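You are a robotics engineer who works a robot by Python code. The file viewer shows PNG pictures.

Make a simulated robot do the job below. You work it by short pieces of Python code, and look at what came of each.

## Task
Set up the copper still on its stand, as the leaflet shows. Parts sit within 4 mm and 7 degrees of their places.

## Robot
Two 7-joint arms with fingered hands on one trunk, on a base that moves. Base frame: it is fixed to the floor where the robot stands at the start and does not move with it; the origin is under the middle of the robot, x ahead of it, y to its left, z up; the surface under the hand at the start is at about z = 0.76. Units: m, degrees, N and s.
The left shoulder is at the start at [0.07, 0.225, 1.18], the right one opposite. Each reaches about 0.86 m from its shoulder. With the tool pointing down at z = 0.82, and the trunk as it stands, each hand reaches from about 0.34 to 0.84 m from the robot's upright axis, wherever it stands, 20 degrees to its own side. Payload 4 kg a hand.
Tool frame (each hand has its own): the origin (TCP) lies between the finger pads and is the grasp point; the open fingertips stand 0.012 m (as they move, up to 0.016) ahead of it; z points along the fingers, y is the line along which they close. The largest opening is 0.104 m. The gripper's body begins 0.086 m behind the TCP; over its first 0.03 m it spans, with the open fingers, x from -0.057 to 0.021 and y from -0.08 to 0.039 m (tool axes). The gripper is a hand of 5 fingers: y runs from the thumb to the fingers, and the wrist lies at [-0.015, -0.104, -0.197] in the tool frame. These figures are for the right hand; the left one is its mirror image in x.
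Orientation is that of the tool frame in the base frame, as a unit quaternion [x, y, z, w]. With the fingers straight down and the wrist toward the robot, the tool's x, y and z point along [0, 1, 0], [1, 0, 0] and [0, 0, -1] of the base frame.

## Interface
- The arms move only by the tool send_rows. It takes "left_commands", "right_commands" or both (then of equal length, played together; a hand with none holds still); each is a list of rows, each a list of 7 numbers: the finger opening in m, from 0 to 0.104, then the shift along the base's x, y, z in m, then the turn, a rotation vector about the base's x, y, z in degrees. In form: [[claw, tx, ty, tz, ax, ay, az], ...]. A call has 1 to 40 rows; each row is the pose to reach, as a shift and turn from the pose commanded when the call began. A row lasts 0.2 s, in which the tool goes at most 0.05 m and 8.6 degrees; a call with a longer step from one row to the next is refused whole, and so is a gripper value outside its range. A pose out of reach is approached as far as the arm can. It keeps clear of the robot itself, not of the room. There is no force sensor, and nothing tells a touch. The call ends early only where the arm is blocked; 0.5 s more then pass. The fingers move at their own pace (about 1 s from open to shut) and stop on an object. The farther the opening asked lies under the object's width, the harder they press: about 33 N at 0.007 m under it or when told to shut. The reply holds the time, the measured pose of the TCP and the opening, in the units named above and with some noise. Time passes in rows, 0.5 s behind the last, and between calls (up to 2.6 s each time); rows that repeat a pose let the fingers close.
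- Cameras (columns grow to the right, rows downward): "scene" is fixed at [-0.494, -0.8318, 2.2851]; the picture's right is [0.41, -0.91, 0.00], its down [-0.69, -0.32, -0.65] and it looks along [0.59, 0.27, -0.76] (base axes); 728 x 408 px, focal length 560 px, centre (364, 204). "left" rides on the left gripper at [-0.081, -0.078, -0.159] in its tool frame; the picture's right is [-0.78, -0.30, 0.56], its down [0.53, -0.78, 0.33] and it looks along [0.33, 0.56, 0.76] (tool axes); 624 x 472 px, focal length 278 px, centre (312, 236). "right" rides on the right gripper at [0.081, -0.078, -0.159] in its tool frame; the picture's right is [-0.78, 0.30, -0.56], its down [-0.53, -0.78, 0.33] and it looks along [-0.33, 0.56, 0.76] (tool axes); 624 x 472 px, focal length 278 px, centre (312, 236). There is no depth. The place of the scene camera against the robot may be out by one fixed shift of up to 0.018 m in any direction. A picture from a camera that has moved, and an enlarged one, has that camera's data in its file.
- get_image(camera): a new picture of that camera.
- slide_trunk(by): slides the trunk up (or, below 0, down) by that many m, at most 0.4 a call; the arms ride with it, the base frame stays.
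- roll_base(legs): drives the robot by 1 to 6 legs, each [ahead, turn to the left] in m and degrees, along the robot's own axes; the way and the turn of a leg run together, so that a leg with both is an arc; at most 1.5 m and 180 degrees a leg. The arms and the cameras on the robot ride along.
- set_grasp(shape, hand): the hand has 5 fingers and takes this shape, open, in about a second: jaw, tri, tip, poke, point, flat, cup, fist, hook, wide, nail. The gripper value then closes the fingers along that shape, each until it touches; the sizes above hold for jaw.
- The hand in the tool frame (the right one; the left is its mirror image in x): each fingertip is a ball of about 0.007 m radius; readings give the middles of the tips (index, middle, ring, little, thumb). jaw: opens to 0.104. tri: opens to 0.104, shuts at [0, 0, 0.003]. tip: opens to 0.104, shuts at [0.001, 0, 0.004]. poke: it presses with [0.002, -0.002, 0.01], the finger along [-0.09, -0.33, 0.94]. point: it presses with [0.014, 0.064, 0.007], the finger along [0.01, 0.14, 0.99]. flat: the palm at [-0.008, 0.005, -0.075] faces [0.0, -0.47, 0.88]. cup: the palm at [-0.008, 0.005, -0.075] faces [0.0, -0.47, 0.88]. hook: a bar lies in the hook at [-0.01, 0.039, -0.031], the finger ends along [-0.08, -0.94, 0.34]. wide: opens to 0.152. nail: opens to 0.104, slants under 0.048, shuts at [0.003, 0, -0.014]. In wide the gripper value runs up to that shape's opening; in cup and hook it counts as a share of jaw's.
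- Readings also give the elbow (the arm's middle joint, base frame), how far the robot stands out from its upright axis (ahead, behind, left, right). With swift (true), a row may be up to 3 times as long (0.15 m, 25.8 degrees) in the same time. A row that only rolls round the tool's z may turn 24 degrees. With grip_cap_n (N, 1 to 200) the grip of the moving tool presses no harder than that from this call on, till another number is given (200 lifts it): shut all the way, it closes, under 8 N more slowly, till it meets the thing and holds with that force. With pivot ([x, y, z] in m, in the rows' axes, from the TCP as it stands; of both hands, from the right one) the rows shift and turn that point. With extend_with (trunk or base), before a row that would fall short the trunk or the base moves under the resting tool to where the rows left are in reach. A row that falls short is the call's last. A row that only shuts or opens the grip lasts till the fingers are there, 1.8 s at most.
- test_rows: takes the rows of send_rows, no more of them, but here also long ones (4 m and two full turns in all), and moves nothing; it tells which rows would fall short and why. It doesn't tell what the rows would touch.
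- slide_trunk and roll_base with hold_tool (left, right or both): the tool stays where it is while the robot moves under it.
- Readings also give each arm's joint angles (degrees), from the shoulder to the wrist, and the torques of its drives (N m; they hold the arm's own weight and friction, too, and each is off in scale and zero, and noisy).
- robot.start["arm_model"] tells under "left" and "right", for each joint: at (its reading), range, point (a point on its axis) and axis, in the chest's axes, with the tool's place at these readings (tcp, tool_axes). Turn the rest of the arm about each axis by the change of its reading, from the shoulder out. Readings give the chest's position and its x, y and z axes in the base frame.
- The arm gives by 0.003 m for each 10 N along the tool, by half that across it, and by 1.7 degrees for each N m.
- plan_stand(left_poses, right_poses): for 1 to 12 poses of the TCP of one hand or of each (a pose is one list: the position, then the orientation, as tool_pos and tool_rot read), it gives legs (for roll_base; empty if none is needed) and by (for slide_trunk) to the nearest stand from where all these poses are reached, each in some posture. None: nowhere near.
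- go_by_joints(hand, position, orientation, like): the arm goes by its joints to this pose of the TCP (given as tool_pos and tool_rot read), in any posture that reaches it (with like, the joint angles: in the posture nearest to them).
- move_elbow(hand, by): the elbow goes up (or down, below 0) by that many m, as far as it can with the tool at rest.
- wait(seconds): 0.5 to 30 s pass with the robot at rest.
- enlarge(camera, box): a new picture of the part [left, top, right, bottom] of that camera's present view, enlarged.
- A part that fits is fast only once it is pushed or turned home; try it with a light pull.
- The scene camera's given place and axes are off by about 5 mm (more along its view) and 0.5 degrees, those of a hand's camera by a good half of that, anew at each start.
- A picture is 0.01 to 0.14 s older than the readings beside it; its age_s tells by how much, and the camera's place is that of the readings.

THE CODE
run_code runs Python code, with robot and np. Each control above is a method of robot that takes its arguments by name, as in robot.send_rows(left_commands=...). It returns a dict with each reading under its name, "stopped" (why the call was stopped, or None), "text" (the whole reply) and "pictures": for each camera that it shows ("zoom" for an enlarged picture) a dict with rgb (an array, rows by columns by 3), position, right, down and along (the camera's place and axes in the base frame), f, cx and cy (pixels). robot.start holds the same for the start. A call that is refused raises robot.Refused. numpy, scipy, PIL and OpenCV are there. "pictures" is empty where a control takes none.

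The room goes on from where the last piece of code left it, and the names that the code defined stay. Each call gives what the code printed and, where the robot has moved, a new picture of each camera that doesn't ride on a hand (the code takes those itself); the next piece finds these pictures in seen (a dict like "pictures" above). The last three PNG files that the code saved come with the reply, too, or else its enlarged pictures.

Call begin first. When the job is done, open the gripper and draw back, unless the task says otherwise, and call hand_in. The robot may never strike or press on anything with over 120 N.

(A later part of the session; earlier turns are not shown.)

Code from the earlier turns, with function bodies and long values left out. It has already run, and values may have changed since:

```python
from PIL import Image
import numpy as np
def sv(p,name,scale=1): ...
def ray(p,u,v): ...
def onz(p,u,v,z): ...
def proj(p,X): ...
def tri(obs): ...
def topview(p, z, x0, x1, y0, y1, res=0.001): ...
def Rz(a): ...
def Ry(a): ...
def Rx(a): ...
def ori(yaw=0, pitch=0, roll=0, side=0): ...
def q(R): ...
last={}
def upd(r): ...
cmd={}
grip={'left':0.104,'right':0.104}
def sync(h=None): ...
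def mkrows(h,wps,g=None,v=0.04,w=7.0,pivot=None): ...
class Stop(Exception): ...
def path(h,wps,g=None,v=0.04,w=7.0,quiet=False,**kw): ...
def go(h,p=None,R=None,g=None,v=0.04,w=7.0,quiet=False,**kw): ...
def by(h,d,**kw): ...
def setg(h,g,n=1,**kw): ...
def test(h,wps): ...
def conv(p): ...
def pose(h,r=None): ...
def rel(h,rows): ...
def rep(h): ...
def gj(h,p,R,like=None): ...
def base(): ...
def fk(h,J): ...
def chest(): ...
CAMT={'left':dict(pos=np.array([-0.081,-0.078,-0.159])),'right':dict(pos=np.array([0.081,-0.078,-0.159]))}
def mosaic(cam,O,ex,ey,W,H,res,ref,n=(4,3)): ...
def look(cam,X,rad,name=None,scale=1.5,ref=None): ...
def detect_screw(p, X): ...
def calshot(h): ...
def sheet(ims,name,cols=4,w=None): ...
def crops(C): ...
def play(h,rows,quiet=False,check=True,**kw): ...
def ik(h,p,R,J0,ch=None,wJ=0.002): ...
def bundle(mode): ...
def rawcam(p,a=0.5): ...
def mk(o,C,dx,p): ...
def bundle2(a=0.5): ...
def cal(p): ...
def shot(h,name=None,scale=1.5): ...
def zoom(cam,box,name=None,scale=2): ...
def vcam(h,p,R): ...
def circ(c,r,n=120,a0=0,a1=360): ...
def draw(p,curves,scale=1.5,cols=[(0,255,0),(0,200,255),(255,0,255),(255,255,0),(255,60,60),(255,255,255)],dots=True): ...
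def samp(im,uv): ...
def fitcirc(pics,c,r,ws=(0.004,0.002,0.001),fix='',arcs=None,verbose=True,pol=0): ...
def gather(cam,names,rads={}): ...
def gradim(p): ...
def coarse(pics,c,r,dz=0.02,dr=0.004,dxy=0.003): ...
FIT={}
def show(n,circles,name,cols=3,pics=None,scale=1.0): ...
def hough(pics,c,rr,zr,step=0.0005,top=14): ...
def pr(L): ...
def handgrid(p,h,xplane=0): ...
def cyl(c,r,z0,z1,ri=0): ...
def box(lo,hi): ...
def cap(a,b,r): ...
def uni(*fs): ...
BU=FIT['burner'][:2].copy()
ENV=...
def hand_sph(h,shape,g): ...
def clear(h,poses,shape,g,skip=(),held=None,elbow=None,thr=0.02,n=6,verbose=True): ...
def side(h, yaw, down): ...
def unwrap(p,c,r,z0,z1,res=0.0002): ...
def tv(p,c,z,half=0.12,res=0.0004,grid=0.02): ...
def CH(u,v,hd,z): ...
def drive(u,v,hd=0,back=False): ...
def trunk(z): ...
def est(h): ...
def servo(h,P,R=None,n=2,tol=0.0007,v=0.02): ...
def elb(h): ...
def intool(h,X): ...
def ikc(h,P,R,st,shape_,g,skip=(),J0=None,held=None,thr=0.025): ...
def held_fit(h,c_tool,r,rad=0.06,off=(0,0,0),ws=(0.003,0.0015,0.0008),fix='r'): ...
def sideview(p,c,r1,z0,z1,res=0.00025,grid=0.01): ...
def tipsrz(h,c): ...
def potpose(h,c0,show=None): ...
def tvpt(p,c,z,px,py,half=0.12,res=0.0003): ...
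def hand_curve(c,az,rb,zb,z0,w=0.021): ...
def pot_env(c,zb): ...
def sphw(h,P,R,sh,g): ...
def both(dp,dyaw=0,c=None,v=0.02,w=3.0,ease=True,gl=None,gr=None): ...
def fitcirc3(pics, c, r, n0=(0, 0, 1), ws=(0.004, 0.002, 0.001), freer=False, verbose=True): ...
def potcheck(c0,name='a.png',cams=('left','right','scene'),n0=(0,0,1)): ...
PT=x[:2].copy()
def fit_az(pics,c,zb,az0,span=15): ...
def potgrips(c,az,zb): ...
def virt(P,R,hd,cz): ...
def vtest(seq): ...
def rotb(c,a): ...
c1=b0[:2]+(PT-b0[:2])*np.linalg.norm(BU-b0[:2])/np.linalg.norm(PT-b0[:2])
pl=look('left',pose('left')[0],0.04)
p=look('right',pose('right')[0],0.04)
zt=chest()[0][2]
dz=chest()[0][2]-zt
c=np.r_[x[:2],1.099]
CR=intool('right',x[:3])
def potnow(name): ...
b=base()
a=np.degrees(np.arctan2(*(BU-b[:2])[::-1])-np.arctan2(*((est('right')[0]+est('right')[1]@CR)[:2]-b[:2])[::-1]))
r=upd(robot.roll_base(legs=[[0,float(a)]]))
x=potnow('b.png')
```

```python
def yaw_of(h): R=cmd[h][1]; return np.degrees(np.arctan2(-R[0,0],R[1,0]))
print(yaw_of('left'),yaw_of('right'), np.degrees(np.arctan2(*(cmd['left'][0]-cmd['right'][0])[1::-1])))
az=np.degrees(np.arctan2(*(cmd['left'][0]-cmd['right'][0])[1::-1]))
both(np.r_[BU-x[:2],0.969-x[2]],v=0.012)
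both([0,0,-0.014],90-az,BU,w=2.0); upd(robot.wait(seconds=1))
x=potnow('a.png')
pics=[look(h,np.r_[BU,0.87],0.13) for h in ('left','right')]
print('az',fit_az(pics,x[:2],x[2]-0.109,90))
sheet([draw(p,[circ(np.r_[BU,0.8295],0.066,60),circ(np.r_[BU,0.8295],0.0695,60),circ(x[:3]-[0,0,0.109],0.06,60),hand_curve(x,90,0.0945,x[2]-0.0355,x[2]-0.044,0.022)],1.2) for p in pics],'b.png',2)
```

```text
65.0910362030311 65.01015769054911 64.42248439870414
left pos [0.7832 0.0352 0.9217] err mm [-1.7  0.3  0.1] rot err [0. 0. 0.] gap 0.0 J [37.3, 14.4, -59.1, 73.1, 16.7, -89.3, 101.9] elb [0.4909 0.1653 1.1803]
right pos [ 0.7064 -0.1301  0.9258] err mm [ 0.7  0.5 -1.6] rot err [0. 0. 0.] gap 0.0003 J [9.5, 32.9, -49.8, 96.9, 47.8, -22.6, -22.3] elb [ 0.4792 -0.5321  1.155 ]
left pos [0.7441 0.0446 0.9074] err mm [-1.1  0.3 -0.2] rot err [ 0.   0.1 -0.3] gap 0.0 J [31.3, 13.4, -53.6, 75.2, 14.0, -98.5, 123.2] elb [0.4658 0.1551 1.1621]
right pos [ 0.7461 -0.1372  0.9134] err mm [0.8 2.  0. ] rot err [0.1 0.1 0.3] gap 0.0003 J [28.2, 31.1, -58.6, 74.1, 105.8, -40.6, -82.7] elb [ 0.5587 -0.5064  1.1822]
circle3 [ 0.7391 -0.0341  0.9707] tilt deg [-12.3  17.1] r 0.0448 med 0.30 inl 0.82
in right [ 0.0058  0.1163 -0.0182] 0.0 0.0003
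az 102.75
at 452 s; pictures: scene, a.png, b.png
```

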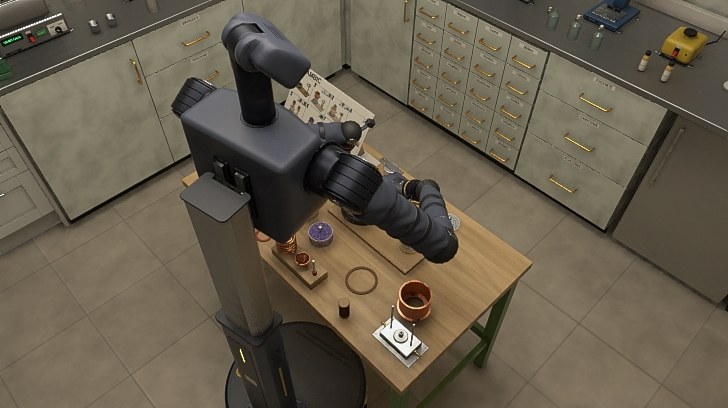

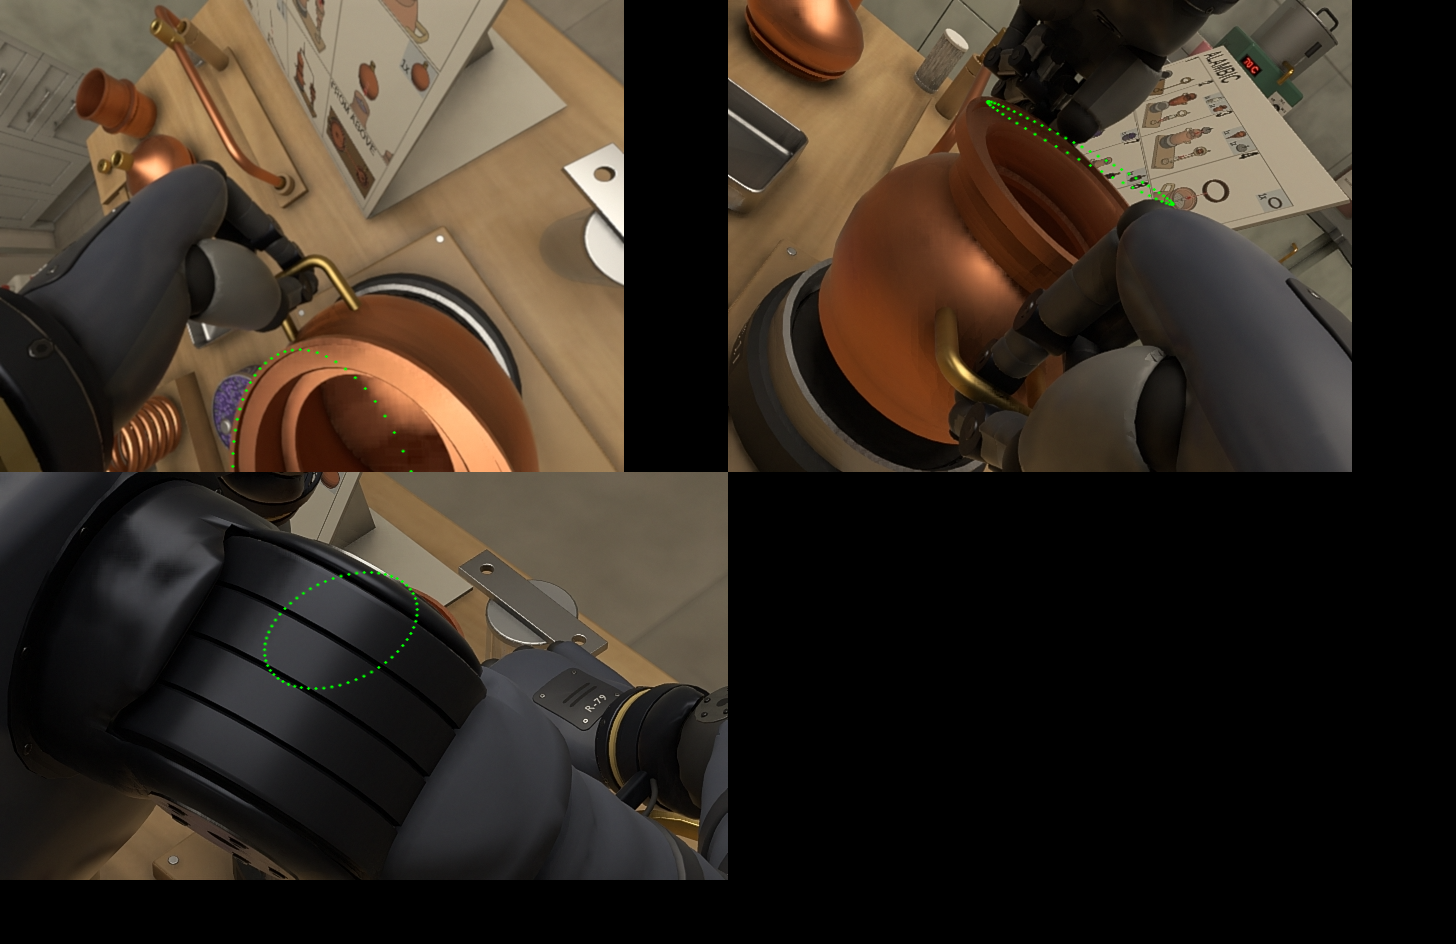

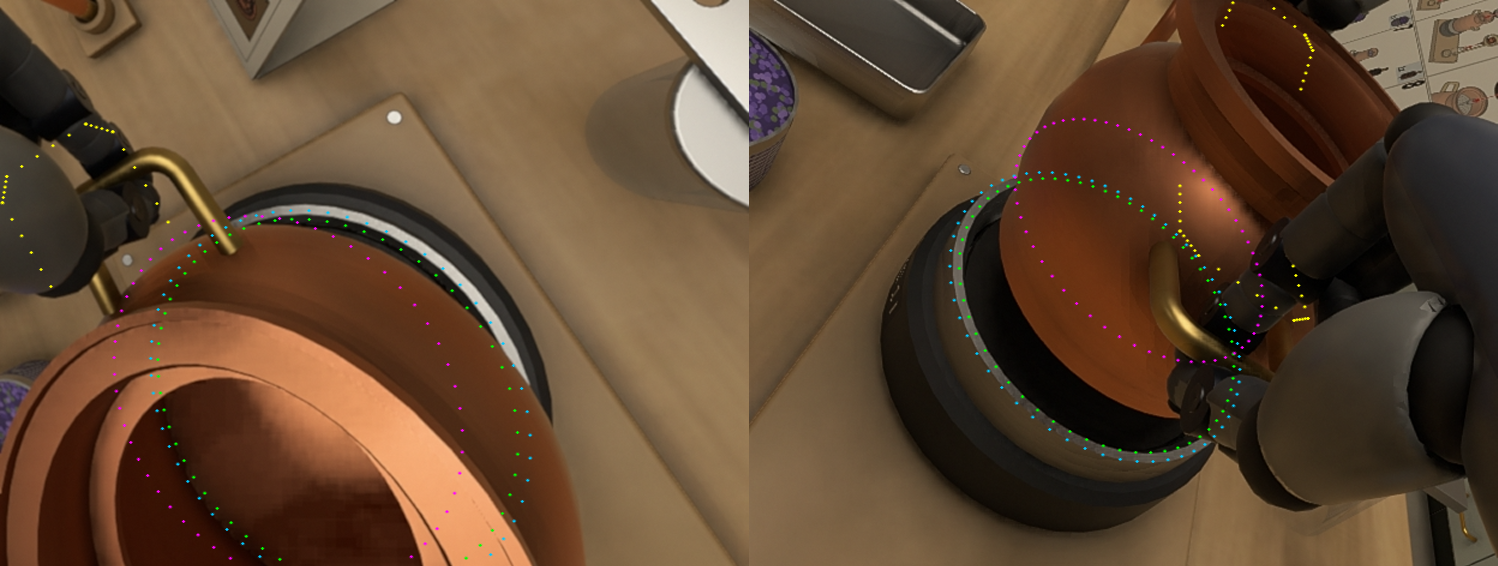

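```python
tp,tR=est('right'); c=tp+tR@CR; print(c)
pr_=[look(h,c-[0,0,0.005],0.07) for h in ('left','right')]; pr_=[p if p is not None else pics[i] for i,p in enumerate(pr_)]
x,cv_=fitcirc3(pr_,c,0.0448,ws=(0.003,0.0015,0.001))
pb=[look(h,np.r_[BU,0.83],0.085) for h in ('left','right')]
xb=fitcirc([pb[0]],np.r_[BU,0.8295],0.066,ws=(0.002,0.001),fix='zr',arcs=[(-30,70)],pol=1)
xb2=fitcirc([pb[1]],np.r_[BU,0.8295],0.066,ws=(0.002,0.001),fix='zr',arcs=[(140,280)],pol=1)
print('az',fit_az(pics,x[:2],x[2]-0.109,90))
sheet([draw(p,[cv_],1.2) for p in pr_]+[draw(p,[circ(b_[:3],0.066,60),circ(b_[:3],0.0695,60),circ(x[:3]-[0,0,0.109],0.06,60),hand_curve(x,90,0.0945,x[2]-0.0355,x[2]-0.044,0.022)],1.2) for p,b_ in zip(pb,(xb,xb2))],'b.png',2)
```

```text
[ 0.7468 -0.0479  0.9567]
circle3 [ 0.7456 -0.0473  0.9562] tilt deg [-0.2  1. ] r 0.0448 med 0.18 inl 0.87
circle [ 0.7438 -0.0455  0.8295] r 0.0660 med|e| 0.33 inl 0.72
circle [ 0.7458 -0.0474  0.8295] r 0.0660 med|e| 0.04 inl 1.00
az 92.75
at 452 s; pictures: b.png
```

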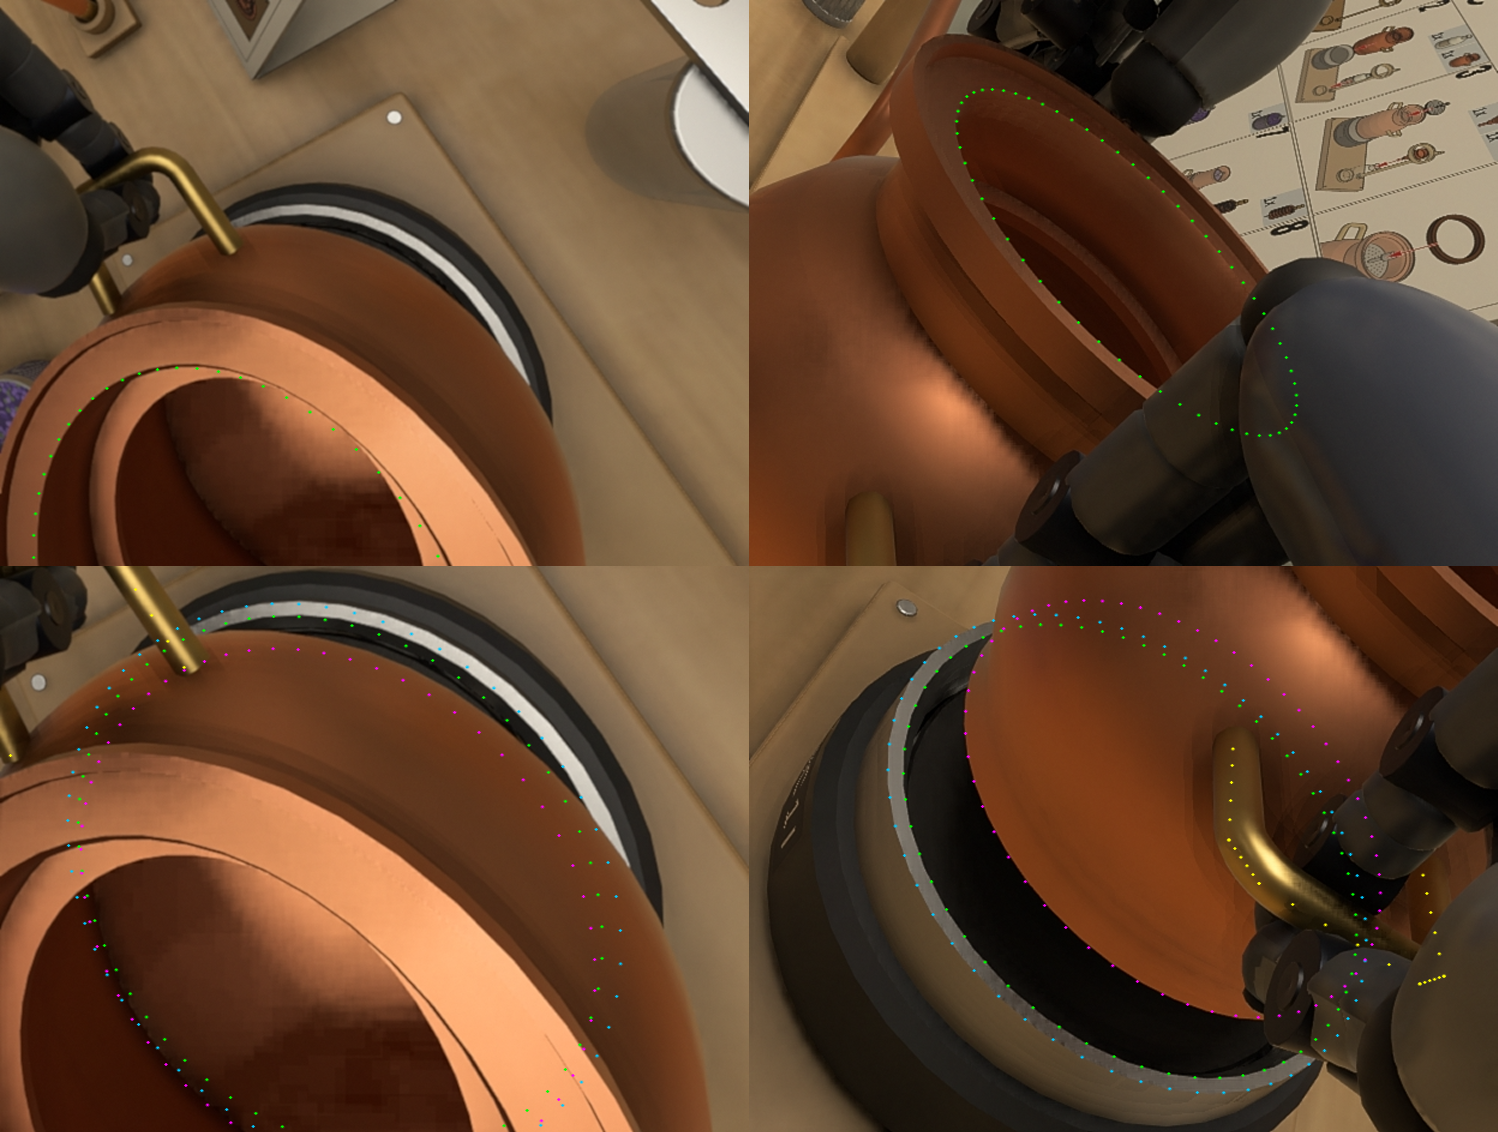

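```python
both([0,0,-0.02],v=0.003); upd(robot.wait(seconds=0.5))
clear('right',[est('right'),est('right')],'tip',0.0,skip=['pot'],elbow=elb('right'),thr=0.04)
look('scene',[0.745,-0.22,0.97],0.1,'a.png',2)
both([0,0,-0.0115],v=0.002); upd(robot.wait(seconds=0.5))
tp,tR=est('right'); c=tp+tR@CR; print(c)
pr_=[look(h,np.r_[BU,0.9],0.1) for h in ('left','right')]
x,cv_=fitcirc3(pr_,np.r_[BU,0.9265],0.0448,ws=(0.003,0.0015,0.001))
sheet([draw(p,[cv_],1.2) for p in pr_],'b.png',2)
```

```text
left pos [0.7439 0.0448 0.8884] err mm [-1.3  0.6  0.8] rot err [ 0.   0.1 -0.3] gap 0.0 J [30.7, 12.4, -53.9, 71.7, 13.1, -95.4, 123.2] elb [0.4646 0.1477 1.1588]
right pos [ 0.7443 -0.1387  0.8926] err mm [-1.   0.5 -0.8] rot err [0.2 0.1 0.2] gap 0.0003 J [26.9, 28.7, -57.2, 69.4, 107.0, -41.4, -87.5] elb [ 0.5556 -0.4932  1.1737]
clear: ring 13mm @0.00 [ -15  -35 -120], post 23mm @0.00 [ -15  -72 -154]
left pos [0.7434 0.0434 0.8753] err mm [-1.9 -0.8 -0.8] rot err [ 0.   0.1 -0.3] gap 0.0 J [30.4, 11.6, -54.1, 69.2, 12.6, -93.3, 123.2] elb [0.4684 0.1481 1.1579]
right pos [ 0.7465 -0.138   0.8811] err mm [ 1.3  1.2 -0.8] rot err [0.1 0.2 0.3] gap 0.0003 J [27.1, 27.6, -57.8, 66.7, 108.7, -41.4, -90.1] elb [ 0.5565 -0.4905  1.17  ]
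[ 0.7471 -0.0482  0.9238]
circle3 [ 0.7459 -0.0495  0.926 ] tilt deg [-0.1 -0. ] r 0.0448 med 0.13 inl 0.95
at 457 s; pictures: scene, a.png, b.png
```

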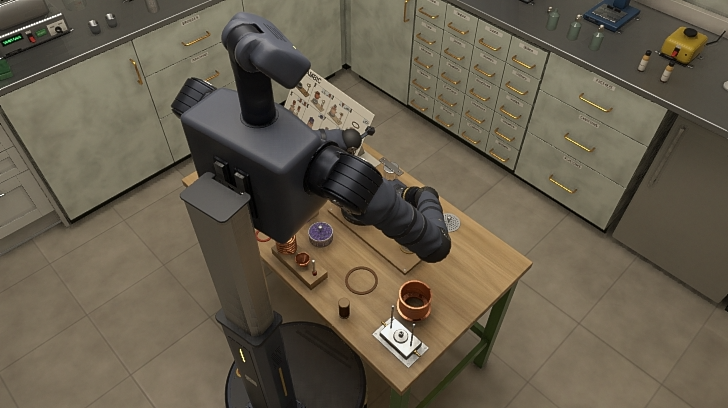

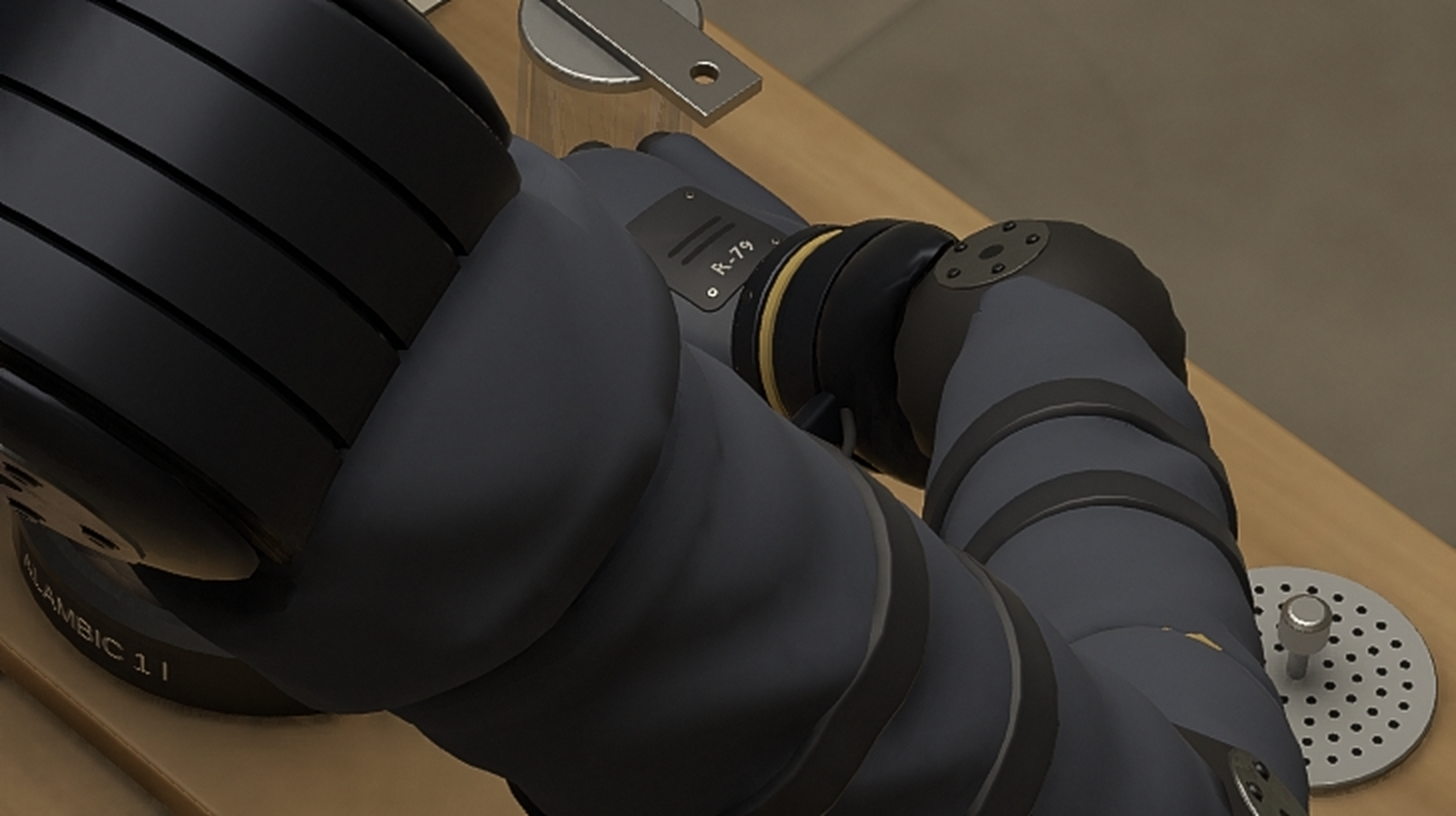

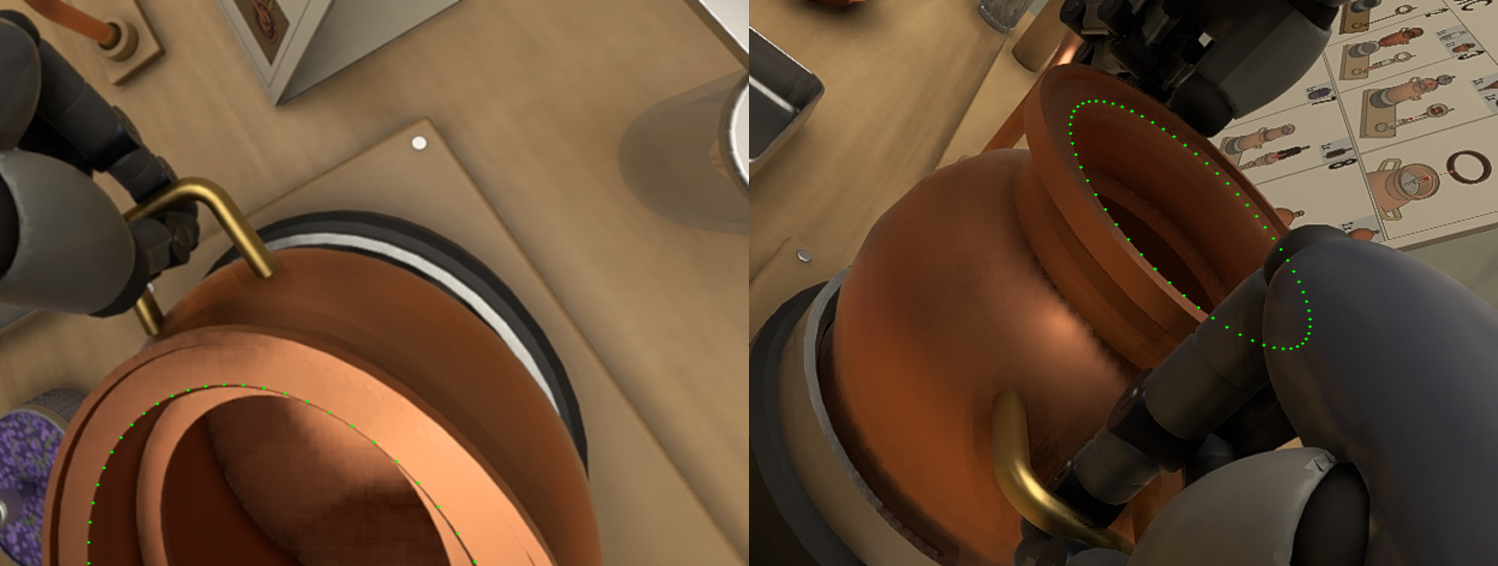

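```python
for g in (0.01,0.019):
    r=upd(robot.send_rows(left_commands=[[g,0,0,0,0,0,0]]*4,right_commands=[[g,0,0,0,0,0,0]]*4)); grip['left']=grip['right']=g
upd(robot.wait(seconds=0.5)); print(last['left_fingertips'],last['right_fingertips'])
pl=look('left',pose('left')[0],0.04); p=look('right',pose('right')[0],0.04); sheet([pl['rgb'],p['rgb']],'c.png',2)
by('right',-0.03*cmd['right'][1][:,2],v=0.006,quiet=True); by('left',-0.03*cmd['left'][1][:,2],v=0.006,quiet=True)
by('right',[0,-0.02,0.08],v=0.02); by('left',[-0.01,0.01,0.05],v=0.02)
ENV['pot']=pot_env(BU,0.8175)
W=[(np.array([0.68,0.12,1.05]),ori(50,0)),(np.array([0.6,0.22,1.15]),ori(10,10))]
clear('left',[cmd['left']]+W,'tip',0.02,thr=0.04); path('left',W,v=0.03)
go('right',[0.76,-0.16,1.1],ori(30,0),v=0.03); upd(robot.wait(seconds=0.5))
p=look('right',np.r_[BU,0.89],0.12); x=fitcirc([p],np.r_[BU,0.9265],0.0448,ws=(0.004,0.002,0.001),fix='r'); print(fit_az([p],x[:2],0.8175,90))
Image.fromarray(draw(p,[circ(x[:3],0.0448,60),circ(np.r_[BU,0.8295],0.0695,60),hand_curve(x,90,0.0945,0.891,0.8825,0.022)])).save('a.png')
```

```text
[[0.0003, 0.0164, 0.0033], [0.0082, -0.004, -0.0473], [0.0248, -0.0069, -0.0543], [0.0354, -0.0089, -0.062], [-0.0003, -0.0177, 0.0021]] [[-0.0005, 0.0163, 0.0033], [-0.0089, -0.003, -0.0465], [-0.0249, -0.0072, -0.0564], [-0.0367, -0.009, -0.0617], [0.0009, -0.017, 0.0035]]
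right pos [ 0.7448 -0.1704  0.9893] err mm [-0.7 -0.9 -0.8] rot err [-0.   0.   0.1] gap 0.0188 J [31.3, 42.6, -59.1, 90.3, 104.1, -40.9, -70.4] elb [ 0.5634 -0.56    1.2208]
left pos [0.7339 0.0612 0.9531] err mm [-1.3 -0.7 -2. ] rot err [ 0.1 -0.1 -0.3] gap 0.0173 J [31.3, 17.8, -51.2, 85.9, 16.0, -106.2, 122.4] elb [0.4592 0.1789 1.1665]
clear: pot 39mm @0.00 [  0 -17   3]
left pos [0.5998 0.2189 1.1465] err mm [-0.2 -1.1 -3.5] rot err [-0.3 -0.  -0.2] gap 0.0173 J [27.3, 96.3, -60.0, 142.7, 13.9, -46.5, 83.2] elb [0.2403 0.3885 1.4535]
right pos [ 0.7605 -0.1591  1.0986] err mm [ 0.5  0.9 -1.4] rot err [-0.   0.  -0.5] gap 0.0187 J [35.7, 33.0, -54.1, 119.8, 24.6, -82.2, 43.9] elb [ 0.592  -0.5092  1.207 ]
circle [ 0.7461 -0.0478  0.9255] r 0.0448 med|e| 0.05 inl 1.00
90.25
at 473 s; pictures: scene, c.png, a.png
```

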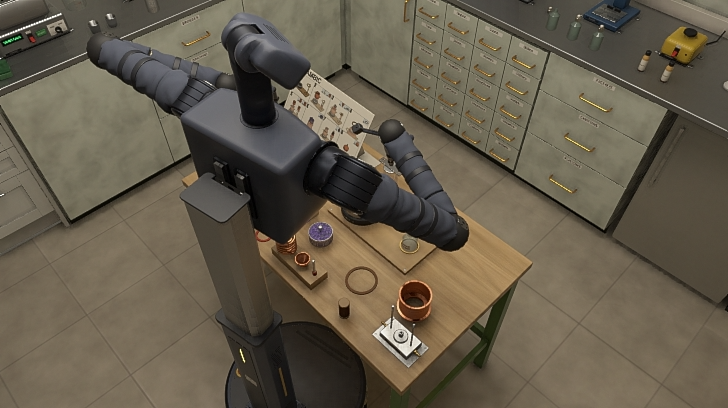

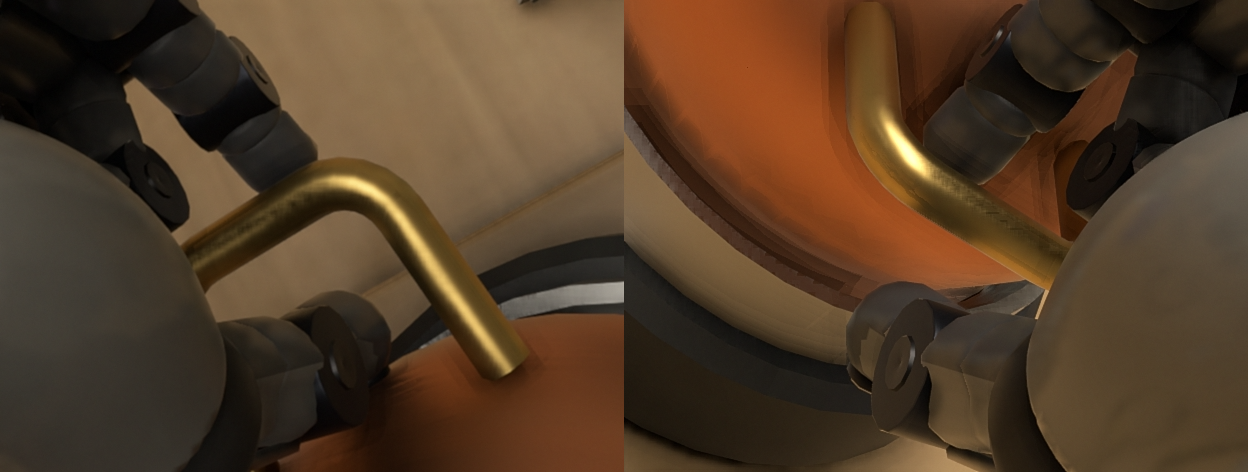

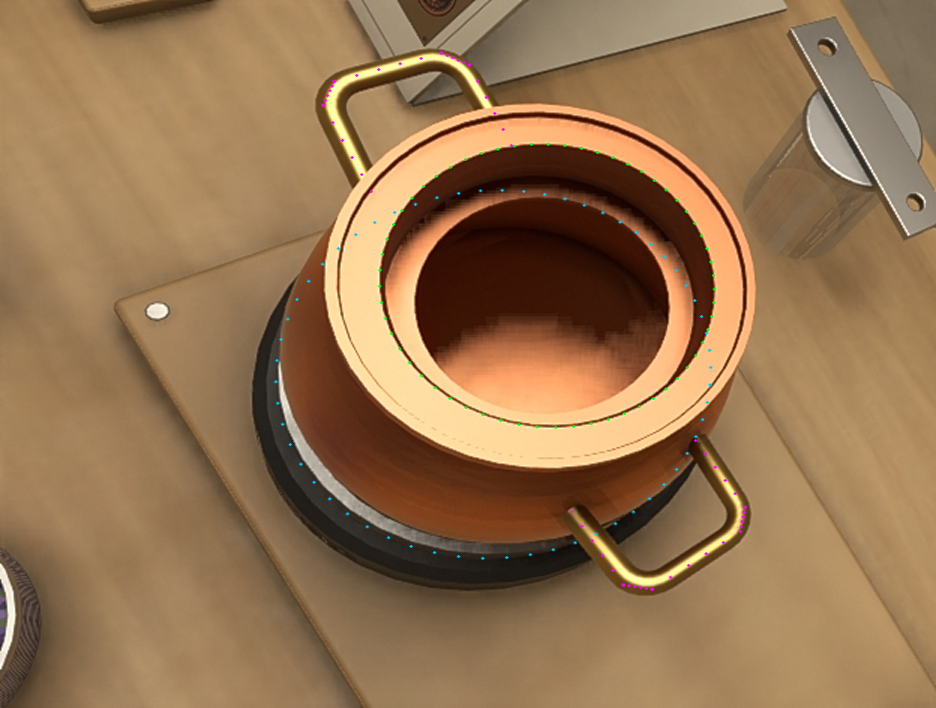

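```python
POT=np.array([0.7461,-0.0478])
ENV['pot']=uni(pot_env(POT,0.8175),box([0.72,-0.147,0.88],[0.772,0.051,0.896]))
P,R=np.array([0.52,0.42,1.3]),ori(20,25)
J,ep,er=ik('left',P,R,[-20,35,45,130,70,-65,0]); print(J,ep)
gj('left',P,R,like=J)
go('right',[0.85,-0.35,1.2],ori(50,5),v=0.035)
trunk(1.27)
SV=FIT['sieve'][:2].copy(); R=ori(72); Pg=np.r_[SV,0.7885]
J=ikc('right',Pg,R,(*base(),chest()[0][2]),'tip',0.035,thr=0.04)
setg('right',0.036,quiet=True)
clear('right',[cmd['right'],(Pg+[0,0,0.2],R),(Pg,R)],'tip',0.036,thr=0.04)
path('right',[(Pg+[0,0,0.2],R),(Pg+[0,0,0.04],R)],v=0.025); servo('right',Pg+[0,0,0.04],R)
p=look('right',np.r_[SV,0.775],0.055); x=fitcirc([p],FIT['sieve'][:3],FIT['sieve'][3],ws=(0.003,0.001),fix='zr'); xk=fitcirc([p],np.r_[x[:2],0.793],0.0055,ws=(0.0015,0.001),fix='zr')
Image.fromarray(draw(p,[circ(x[:3],x[3],60),circ(xk[:3],xk[3],20),circ(np.r_[x[:2],0.7805],0.007,20)])).save('a.png')
```

```text
[-25.411   39.0758  70.5783 128.7814  68.7646 -76.4819  -4.2014] 0.0028910267081397024
left pos [0.5189 0.4213 1.3002] err mm [-1.1  1.3  0.2] rot err [-0.1  0.1  0. ] gap 0.0173 J [-57.6, 45.8, 78.6, 128.5, 75.7, -51.6, 4.2] elb [0.0753 0.2771 1.3173]
right pos [ 0.8504 -0.3517  1.198 ] err mm [ 0.4 -1.7 -2. ] rot err [ 0.2  0.  -0.1] gap 0.0187 J [39.6, 65.0, -36.2, 108.3, 79.1, -59.8, -8.0] elb [ 0.5487 -0.6494  1.3289]
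trunk [ 0.275  -0.1723  1.2708] None
  J [ 37.  21. -21.  51.  64. -67. -68.] e 0.0 0.0 elb [ 0.6098 -0.4537  1.0361] clear: table 17mm @0.00 [ 0 24  4], ring 29mm @0.00 [  87  -85 -170], sieve 10mm @0.00 [ 0 24  4]
clear: sieve 11mm @1.00 [ 0 25  4], ring 29mm @1.00 [  87  -85 -170], table 17mm @1.00 [ 0 25  4]
right pos [ 0.9281 -0.2906  0.8249] err mm [-0.7  1.1 -3.6] rot err [ 0.  -0.1  0. ] gap 0.0355 J [44.5, 32.7, -45.4, 58.1, 82.3, -59.7, -58.9] elb [ 0.6245 -0.5036  1.0744]
servo err mm [0.8 0.3 0.5] rot [-0.  -0.1  0.1]
circle [ 0.9299 -0.2913  0.7627] r 0.0416 med|e| 0.16 inl 1.00
circle [ 0.9294 -0.2913  0.793 ] r 0.0055 med|e| 0.17 inl 0.97
at 488 s; pictures: scene, a.png
```

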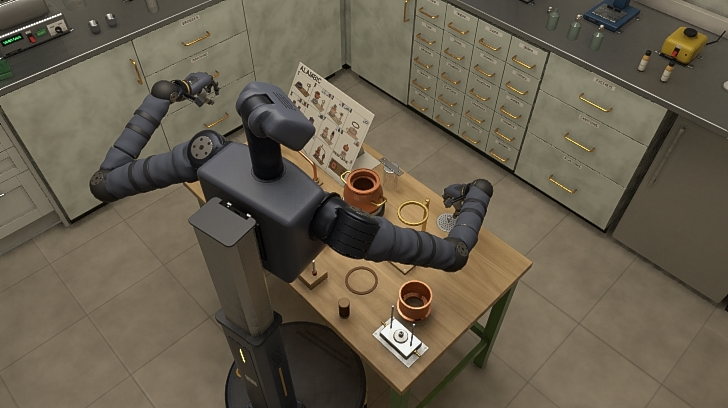

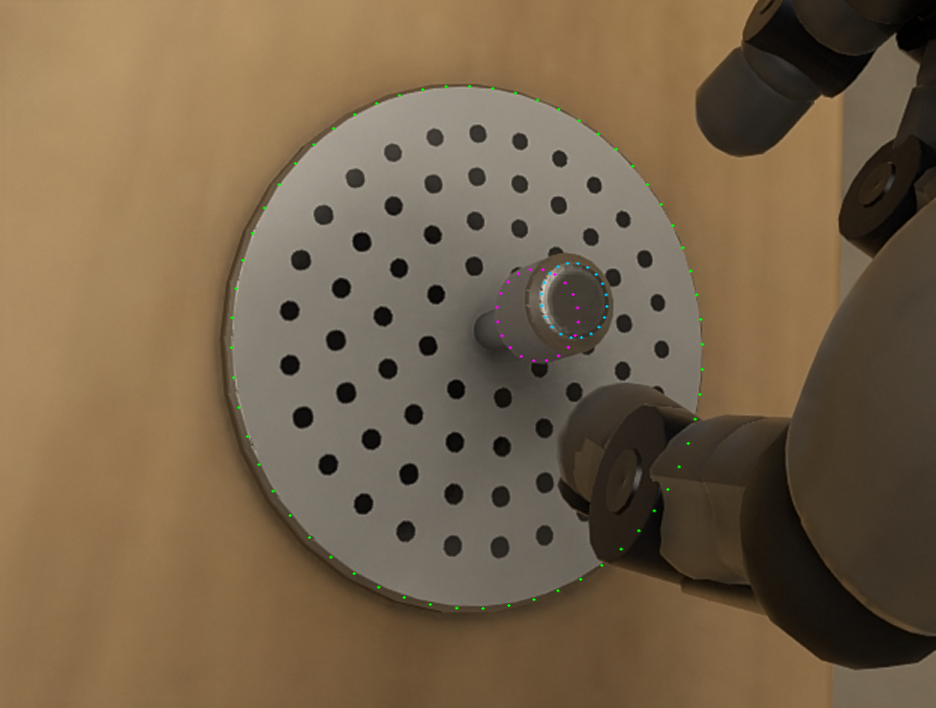

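```python
Pg=np.r_[0.9297,-0.2913,0.7888]
by('right',[0.0001,0.0002,-0.04],v=0.01,quiet=True); servo('right',Pg,R,n=1)
setg('right',0.022,quiet=True); setg('right',0.0,grip_cap_n=7); upd(robot.wait(seconds=1)); print(last['right_finger_gap'],last['right_fingertips'])
def heldcirc(h,c_world,r,rad=0.06,ws=(0.004,0.002,0.001),n0=(0,0,1),extra=()):
    p=look(h,c_world,rad); x,cv_=fitcirc3([p]+list(extra),c_world,r,n0=n0,ws=ws)
    o,C=rawcam(p['raw']); tR=C@CAMT[h]['R'].T; tp=o-tR@CAMT[h]['p']
    n=np.array([x[3],x[4],1.]); n/=np.linalg.norm(n)
    ct,nt=tR.T@(x[:3]-tp),tR.T@n; print('  in tool c',ct,'n',nt); return x,ct,nt,draw(p,[cv_],1.2)
x,ct,nt,ia=heldcirc('right',np.r_[Pg[:2],0.7627],0.0416)
by('right',[0,0,0.025],v=0.005); upd(robot.wait(seconds=1.5)); print(last['right_finger_gap'],last['right_fingertips'])
x,ct,nt,ib=heldcirc('right',x[:3]+[0,0,0.025],0.0416); sheet([ia,ib],'a.png',2)
```

```text
servo err mm [ 0.7 -1.  -1.2] rot [-0.  -0.1 -0.1]
right pos [ 0.9305 -0.2927  0.7884] err mm [ 0.9 -0.8 -0.9] rot err [-0.1 -0.5  0.1] gap 0.0069 J [43.8, 28.9, -44.7, 49.6, 83.1, -57.3, -65.9] elb [ 0.6259 -0.4837  1.0664]
0.0075 [[0.0009, 0.0117, 0.0041], [-0.0079, -0.0031, -0.0583], [-0.0254, -0.0046, -0.0646], [-0.0371, -0.0059, -0.0704], [0.0002, -0.0131, 0.0029]]
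circle3 [ 0.9292 -0.2912  0.7621] tilt deg [-0.4 -0.1] r 0.0416 med 0.04 inl 1.00
  in tool c [0.0016 0.0005 0.0254] n [ 0.0039 -0.0025 -1.    ]
right pos [ 0.9274 -0.2908  0.8128] err mm [-2.2  1.1 -1.5] rot err [ 0.3 -0.   0. ] gap 0.0075 J [44.5, 32.0, -46.6, 55.4, 84.0, -58.4, -61.1] elb [ 0.6237 -0.4993  1.0768]
0.0075 [[0.0009, 0.0117, 0.0041], [-0.0079, -0.0031, -0.0583], [-0.0254, -0.0046, -0.0646], [-0.0371, -0.0059, -0.0704], [0.0002, -0.0131, 0.0029]]
circle3 [ 0.9264 -0.2902  0.7872] tilt deg [-0.1  0.2] r 0.0416 med 0.08 inl 0.99
  in tool c [0.0017 0.0002 0.0245] n [ 0.0092  0.007  -0.9999]
at 497 s; pictures: scene, a.png
```

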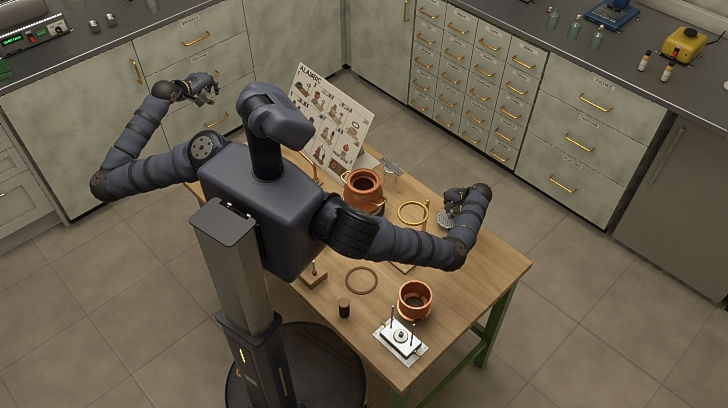

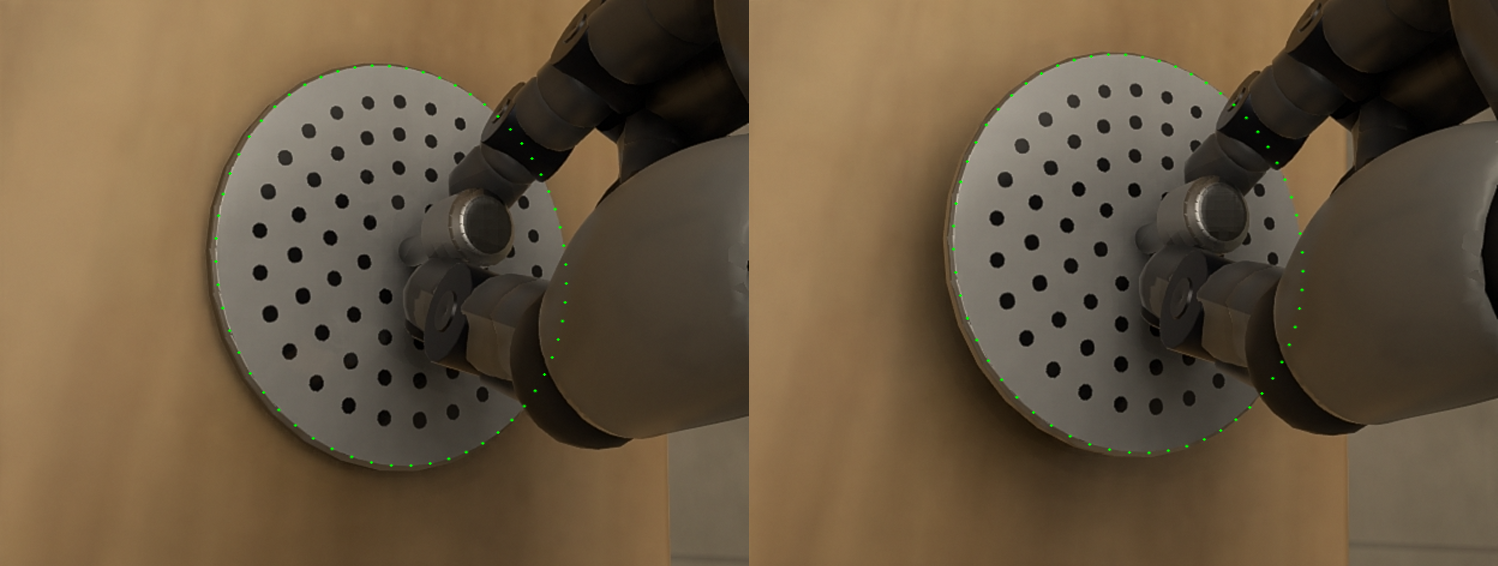

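```python
ENV.pop('sieve'); CT=ct.copy(); R2=ori(35)
Pp=np.r_[POT,0.9072]-R2@CT
W=[(np.r_[cmd['right'][0][:2],1.03],None),(np.array([0.80,-0.12,1.03]),ori(45)),(Pp+[0,0,0.07],R2),(Pp+[0,0,0.034],R2)]
path('right',W,v=0.025); servo('right',Pp+[0,0,0.034],R2)
def heldnow(h,CT,r,**kw):
    tp,tR=est(h); return heldcirc(h,tp+tR@CT,r,**kw)
x,ct,nt,ia=heldnow('right',CT,0.0416,ws=(0.002,0.001))
p=look('right',np.r_[POT,0.926],0.07); xp=fitcirc([p],np.r_[POT,0.9275],0.0555,ws=(0.002,0.001),fix='zr'); xq=fitcirc([p],np.r_[POT,0.926],0.0448,ws=(0.002,0.001),fix='zr',arcs=[(60,240)])
ps=look('scene',np.r_[POT,0.93],0.08)
sheet([ia,draw(p,[circ(xp[:3],xp[3],60),circ(xq[:3],xq[3],60)],1.2),draw(ps,[circ(x[:3],0.0416,40),circ(np.r_[POT,0.926],0.0448,40)],1)],'a.png',2)
```

```text
right pos [ 0.7458 -0.0491  0.9659] err mm [-1.2  0.2  0.2] rot err [0.  0.  0.4] gap 0.0076 J [49.8, 18.3, -65.9, 110.7, 26.8, -86.0, 49.3] elb [ 0.6484 -0.4209  1.0693]
servo err mm [-0.2  0.1 -0.1] rot [-0.  -0.1 -0.1]
circle3 [ 0.7461 -0.0478  0.9406] tilt deg [-0.4  0.5] r 0.0416 med 0.07 inl 0.99
  in tool c [0.0015 0.0003 0.025 ] n [ 0.0107 -0.0007 -0.9999]
circle [ 0.7443 -0.0476  0.9275] r 0.0555 med|e| 0.41 inl 0.67
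circle [ 0.7448 -0.0484  0.926 ] r 0.0448 med|e| 0.05 inl 1.00
at 503 s; pictures: scene, a.png
```

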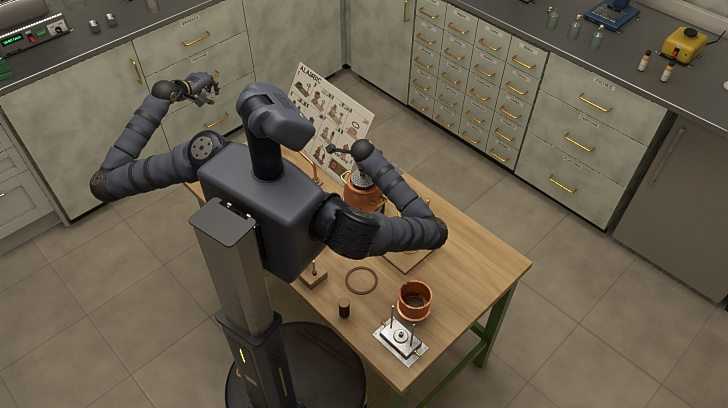

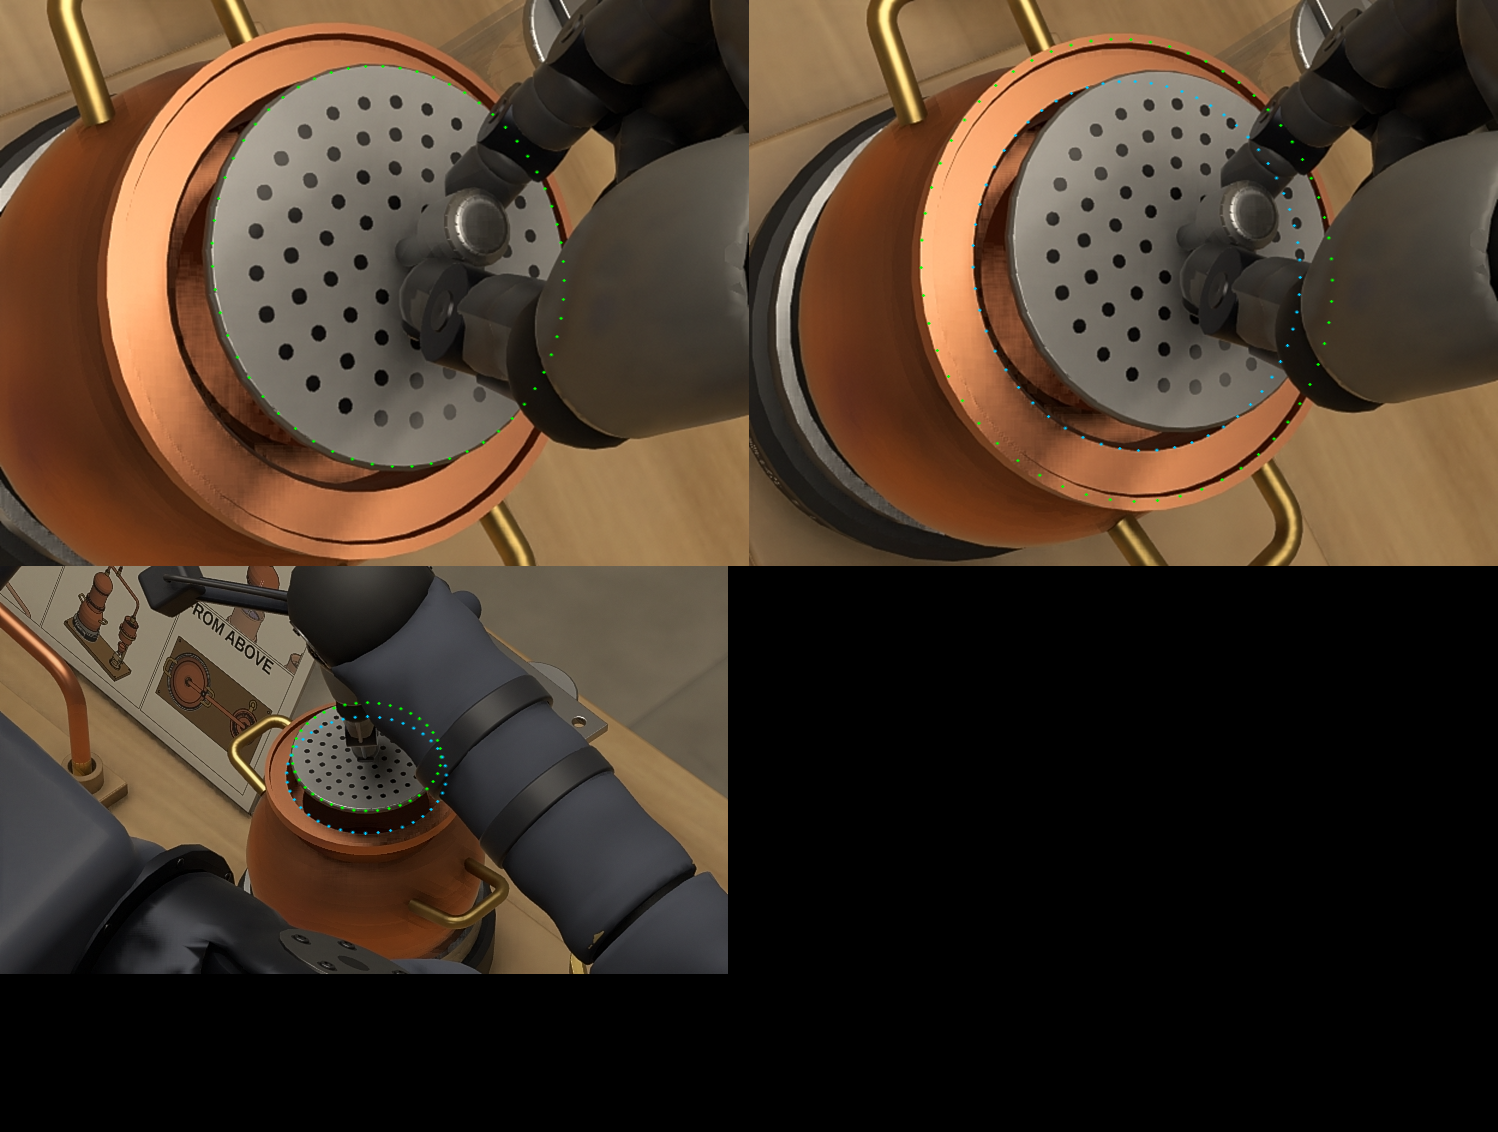

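```python
by('right',[-0.0009,-0.0004,-0.011],v=0.003); upd(robot.wait(seconds=0.5))
x,ct,nt,ia=heldnow('right',CT,0.0416,ws=(0.0015,0.001))
p=look('right',np.r_[POT,0.926],0.07); xq=fitcirc([p],np.r_[POT,0.926],0.0448,ws=(0.0015,0.001),fix='zr',arcs=[(110,240)])
d=xq[:2]-x[:2]; print(d)
assert np.linalg.norm(d)<0.0025
by('right',np.r_[d*0.7,0],quiet=True); by('right',[0,0,0.9072-x[2]-0.0003],v=0.0025); upd(robot.wait(seconds=0.5))
x,ct,nt,ib=heldnow('right',CT,0.0416,ws=(0.0015,0.001))
sheet([ia,ib],'a.png',2)
```

```text
right pos [ 0.7486 -0.0487  0.953 ] err mm [ 1.9  0.4 -1.8] rot err [-0.1 -0.1  0.4] gap 0.0076 J [48.7, 18.2, -66.5, 109.7, 25.4, -84.8, 49.7] elb [ 0.6421 -0.4179  1.0633]
circle3 [ 0.7473 -0.0465  0.9284] tilt deg [-0.5  0.3] r 0.0416 med 0.04 inl 1.00
  in tool c [0.0015 0.0004 0.0254] n [ 0.0078 -0.0027 -1.    ]
circle [ 0.7464 -0.0481  0.926 ] r 0.0448 med|e| 0.03 inl 1.00
[-0.0009 -0.0016]
right pos [ 0.7472 -0.0497  0.9324] err mm [ 1.1  0.5 -1. ] rot err [-0.1 -0.1  0.4] gap 0.0076 J [46.7, 18.7, -67.6, 108.4, 23.3, -82.1, 49.7] elb [ 0.6359 -0.4224  1.0558]
circle3 [ 0.7464 -0.0478  0.9071] tilt deg [ 1.8 -0.2] r 0.0416 med 0.09 inl 0.94
  in tool c [0.0016 0.0008 0.0249] n [-0.0236  0.0242 -0.9994]
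at 508 s; pictures: scene, a.png
```

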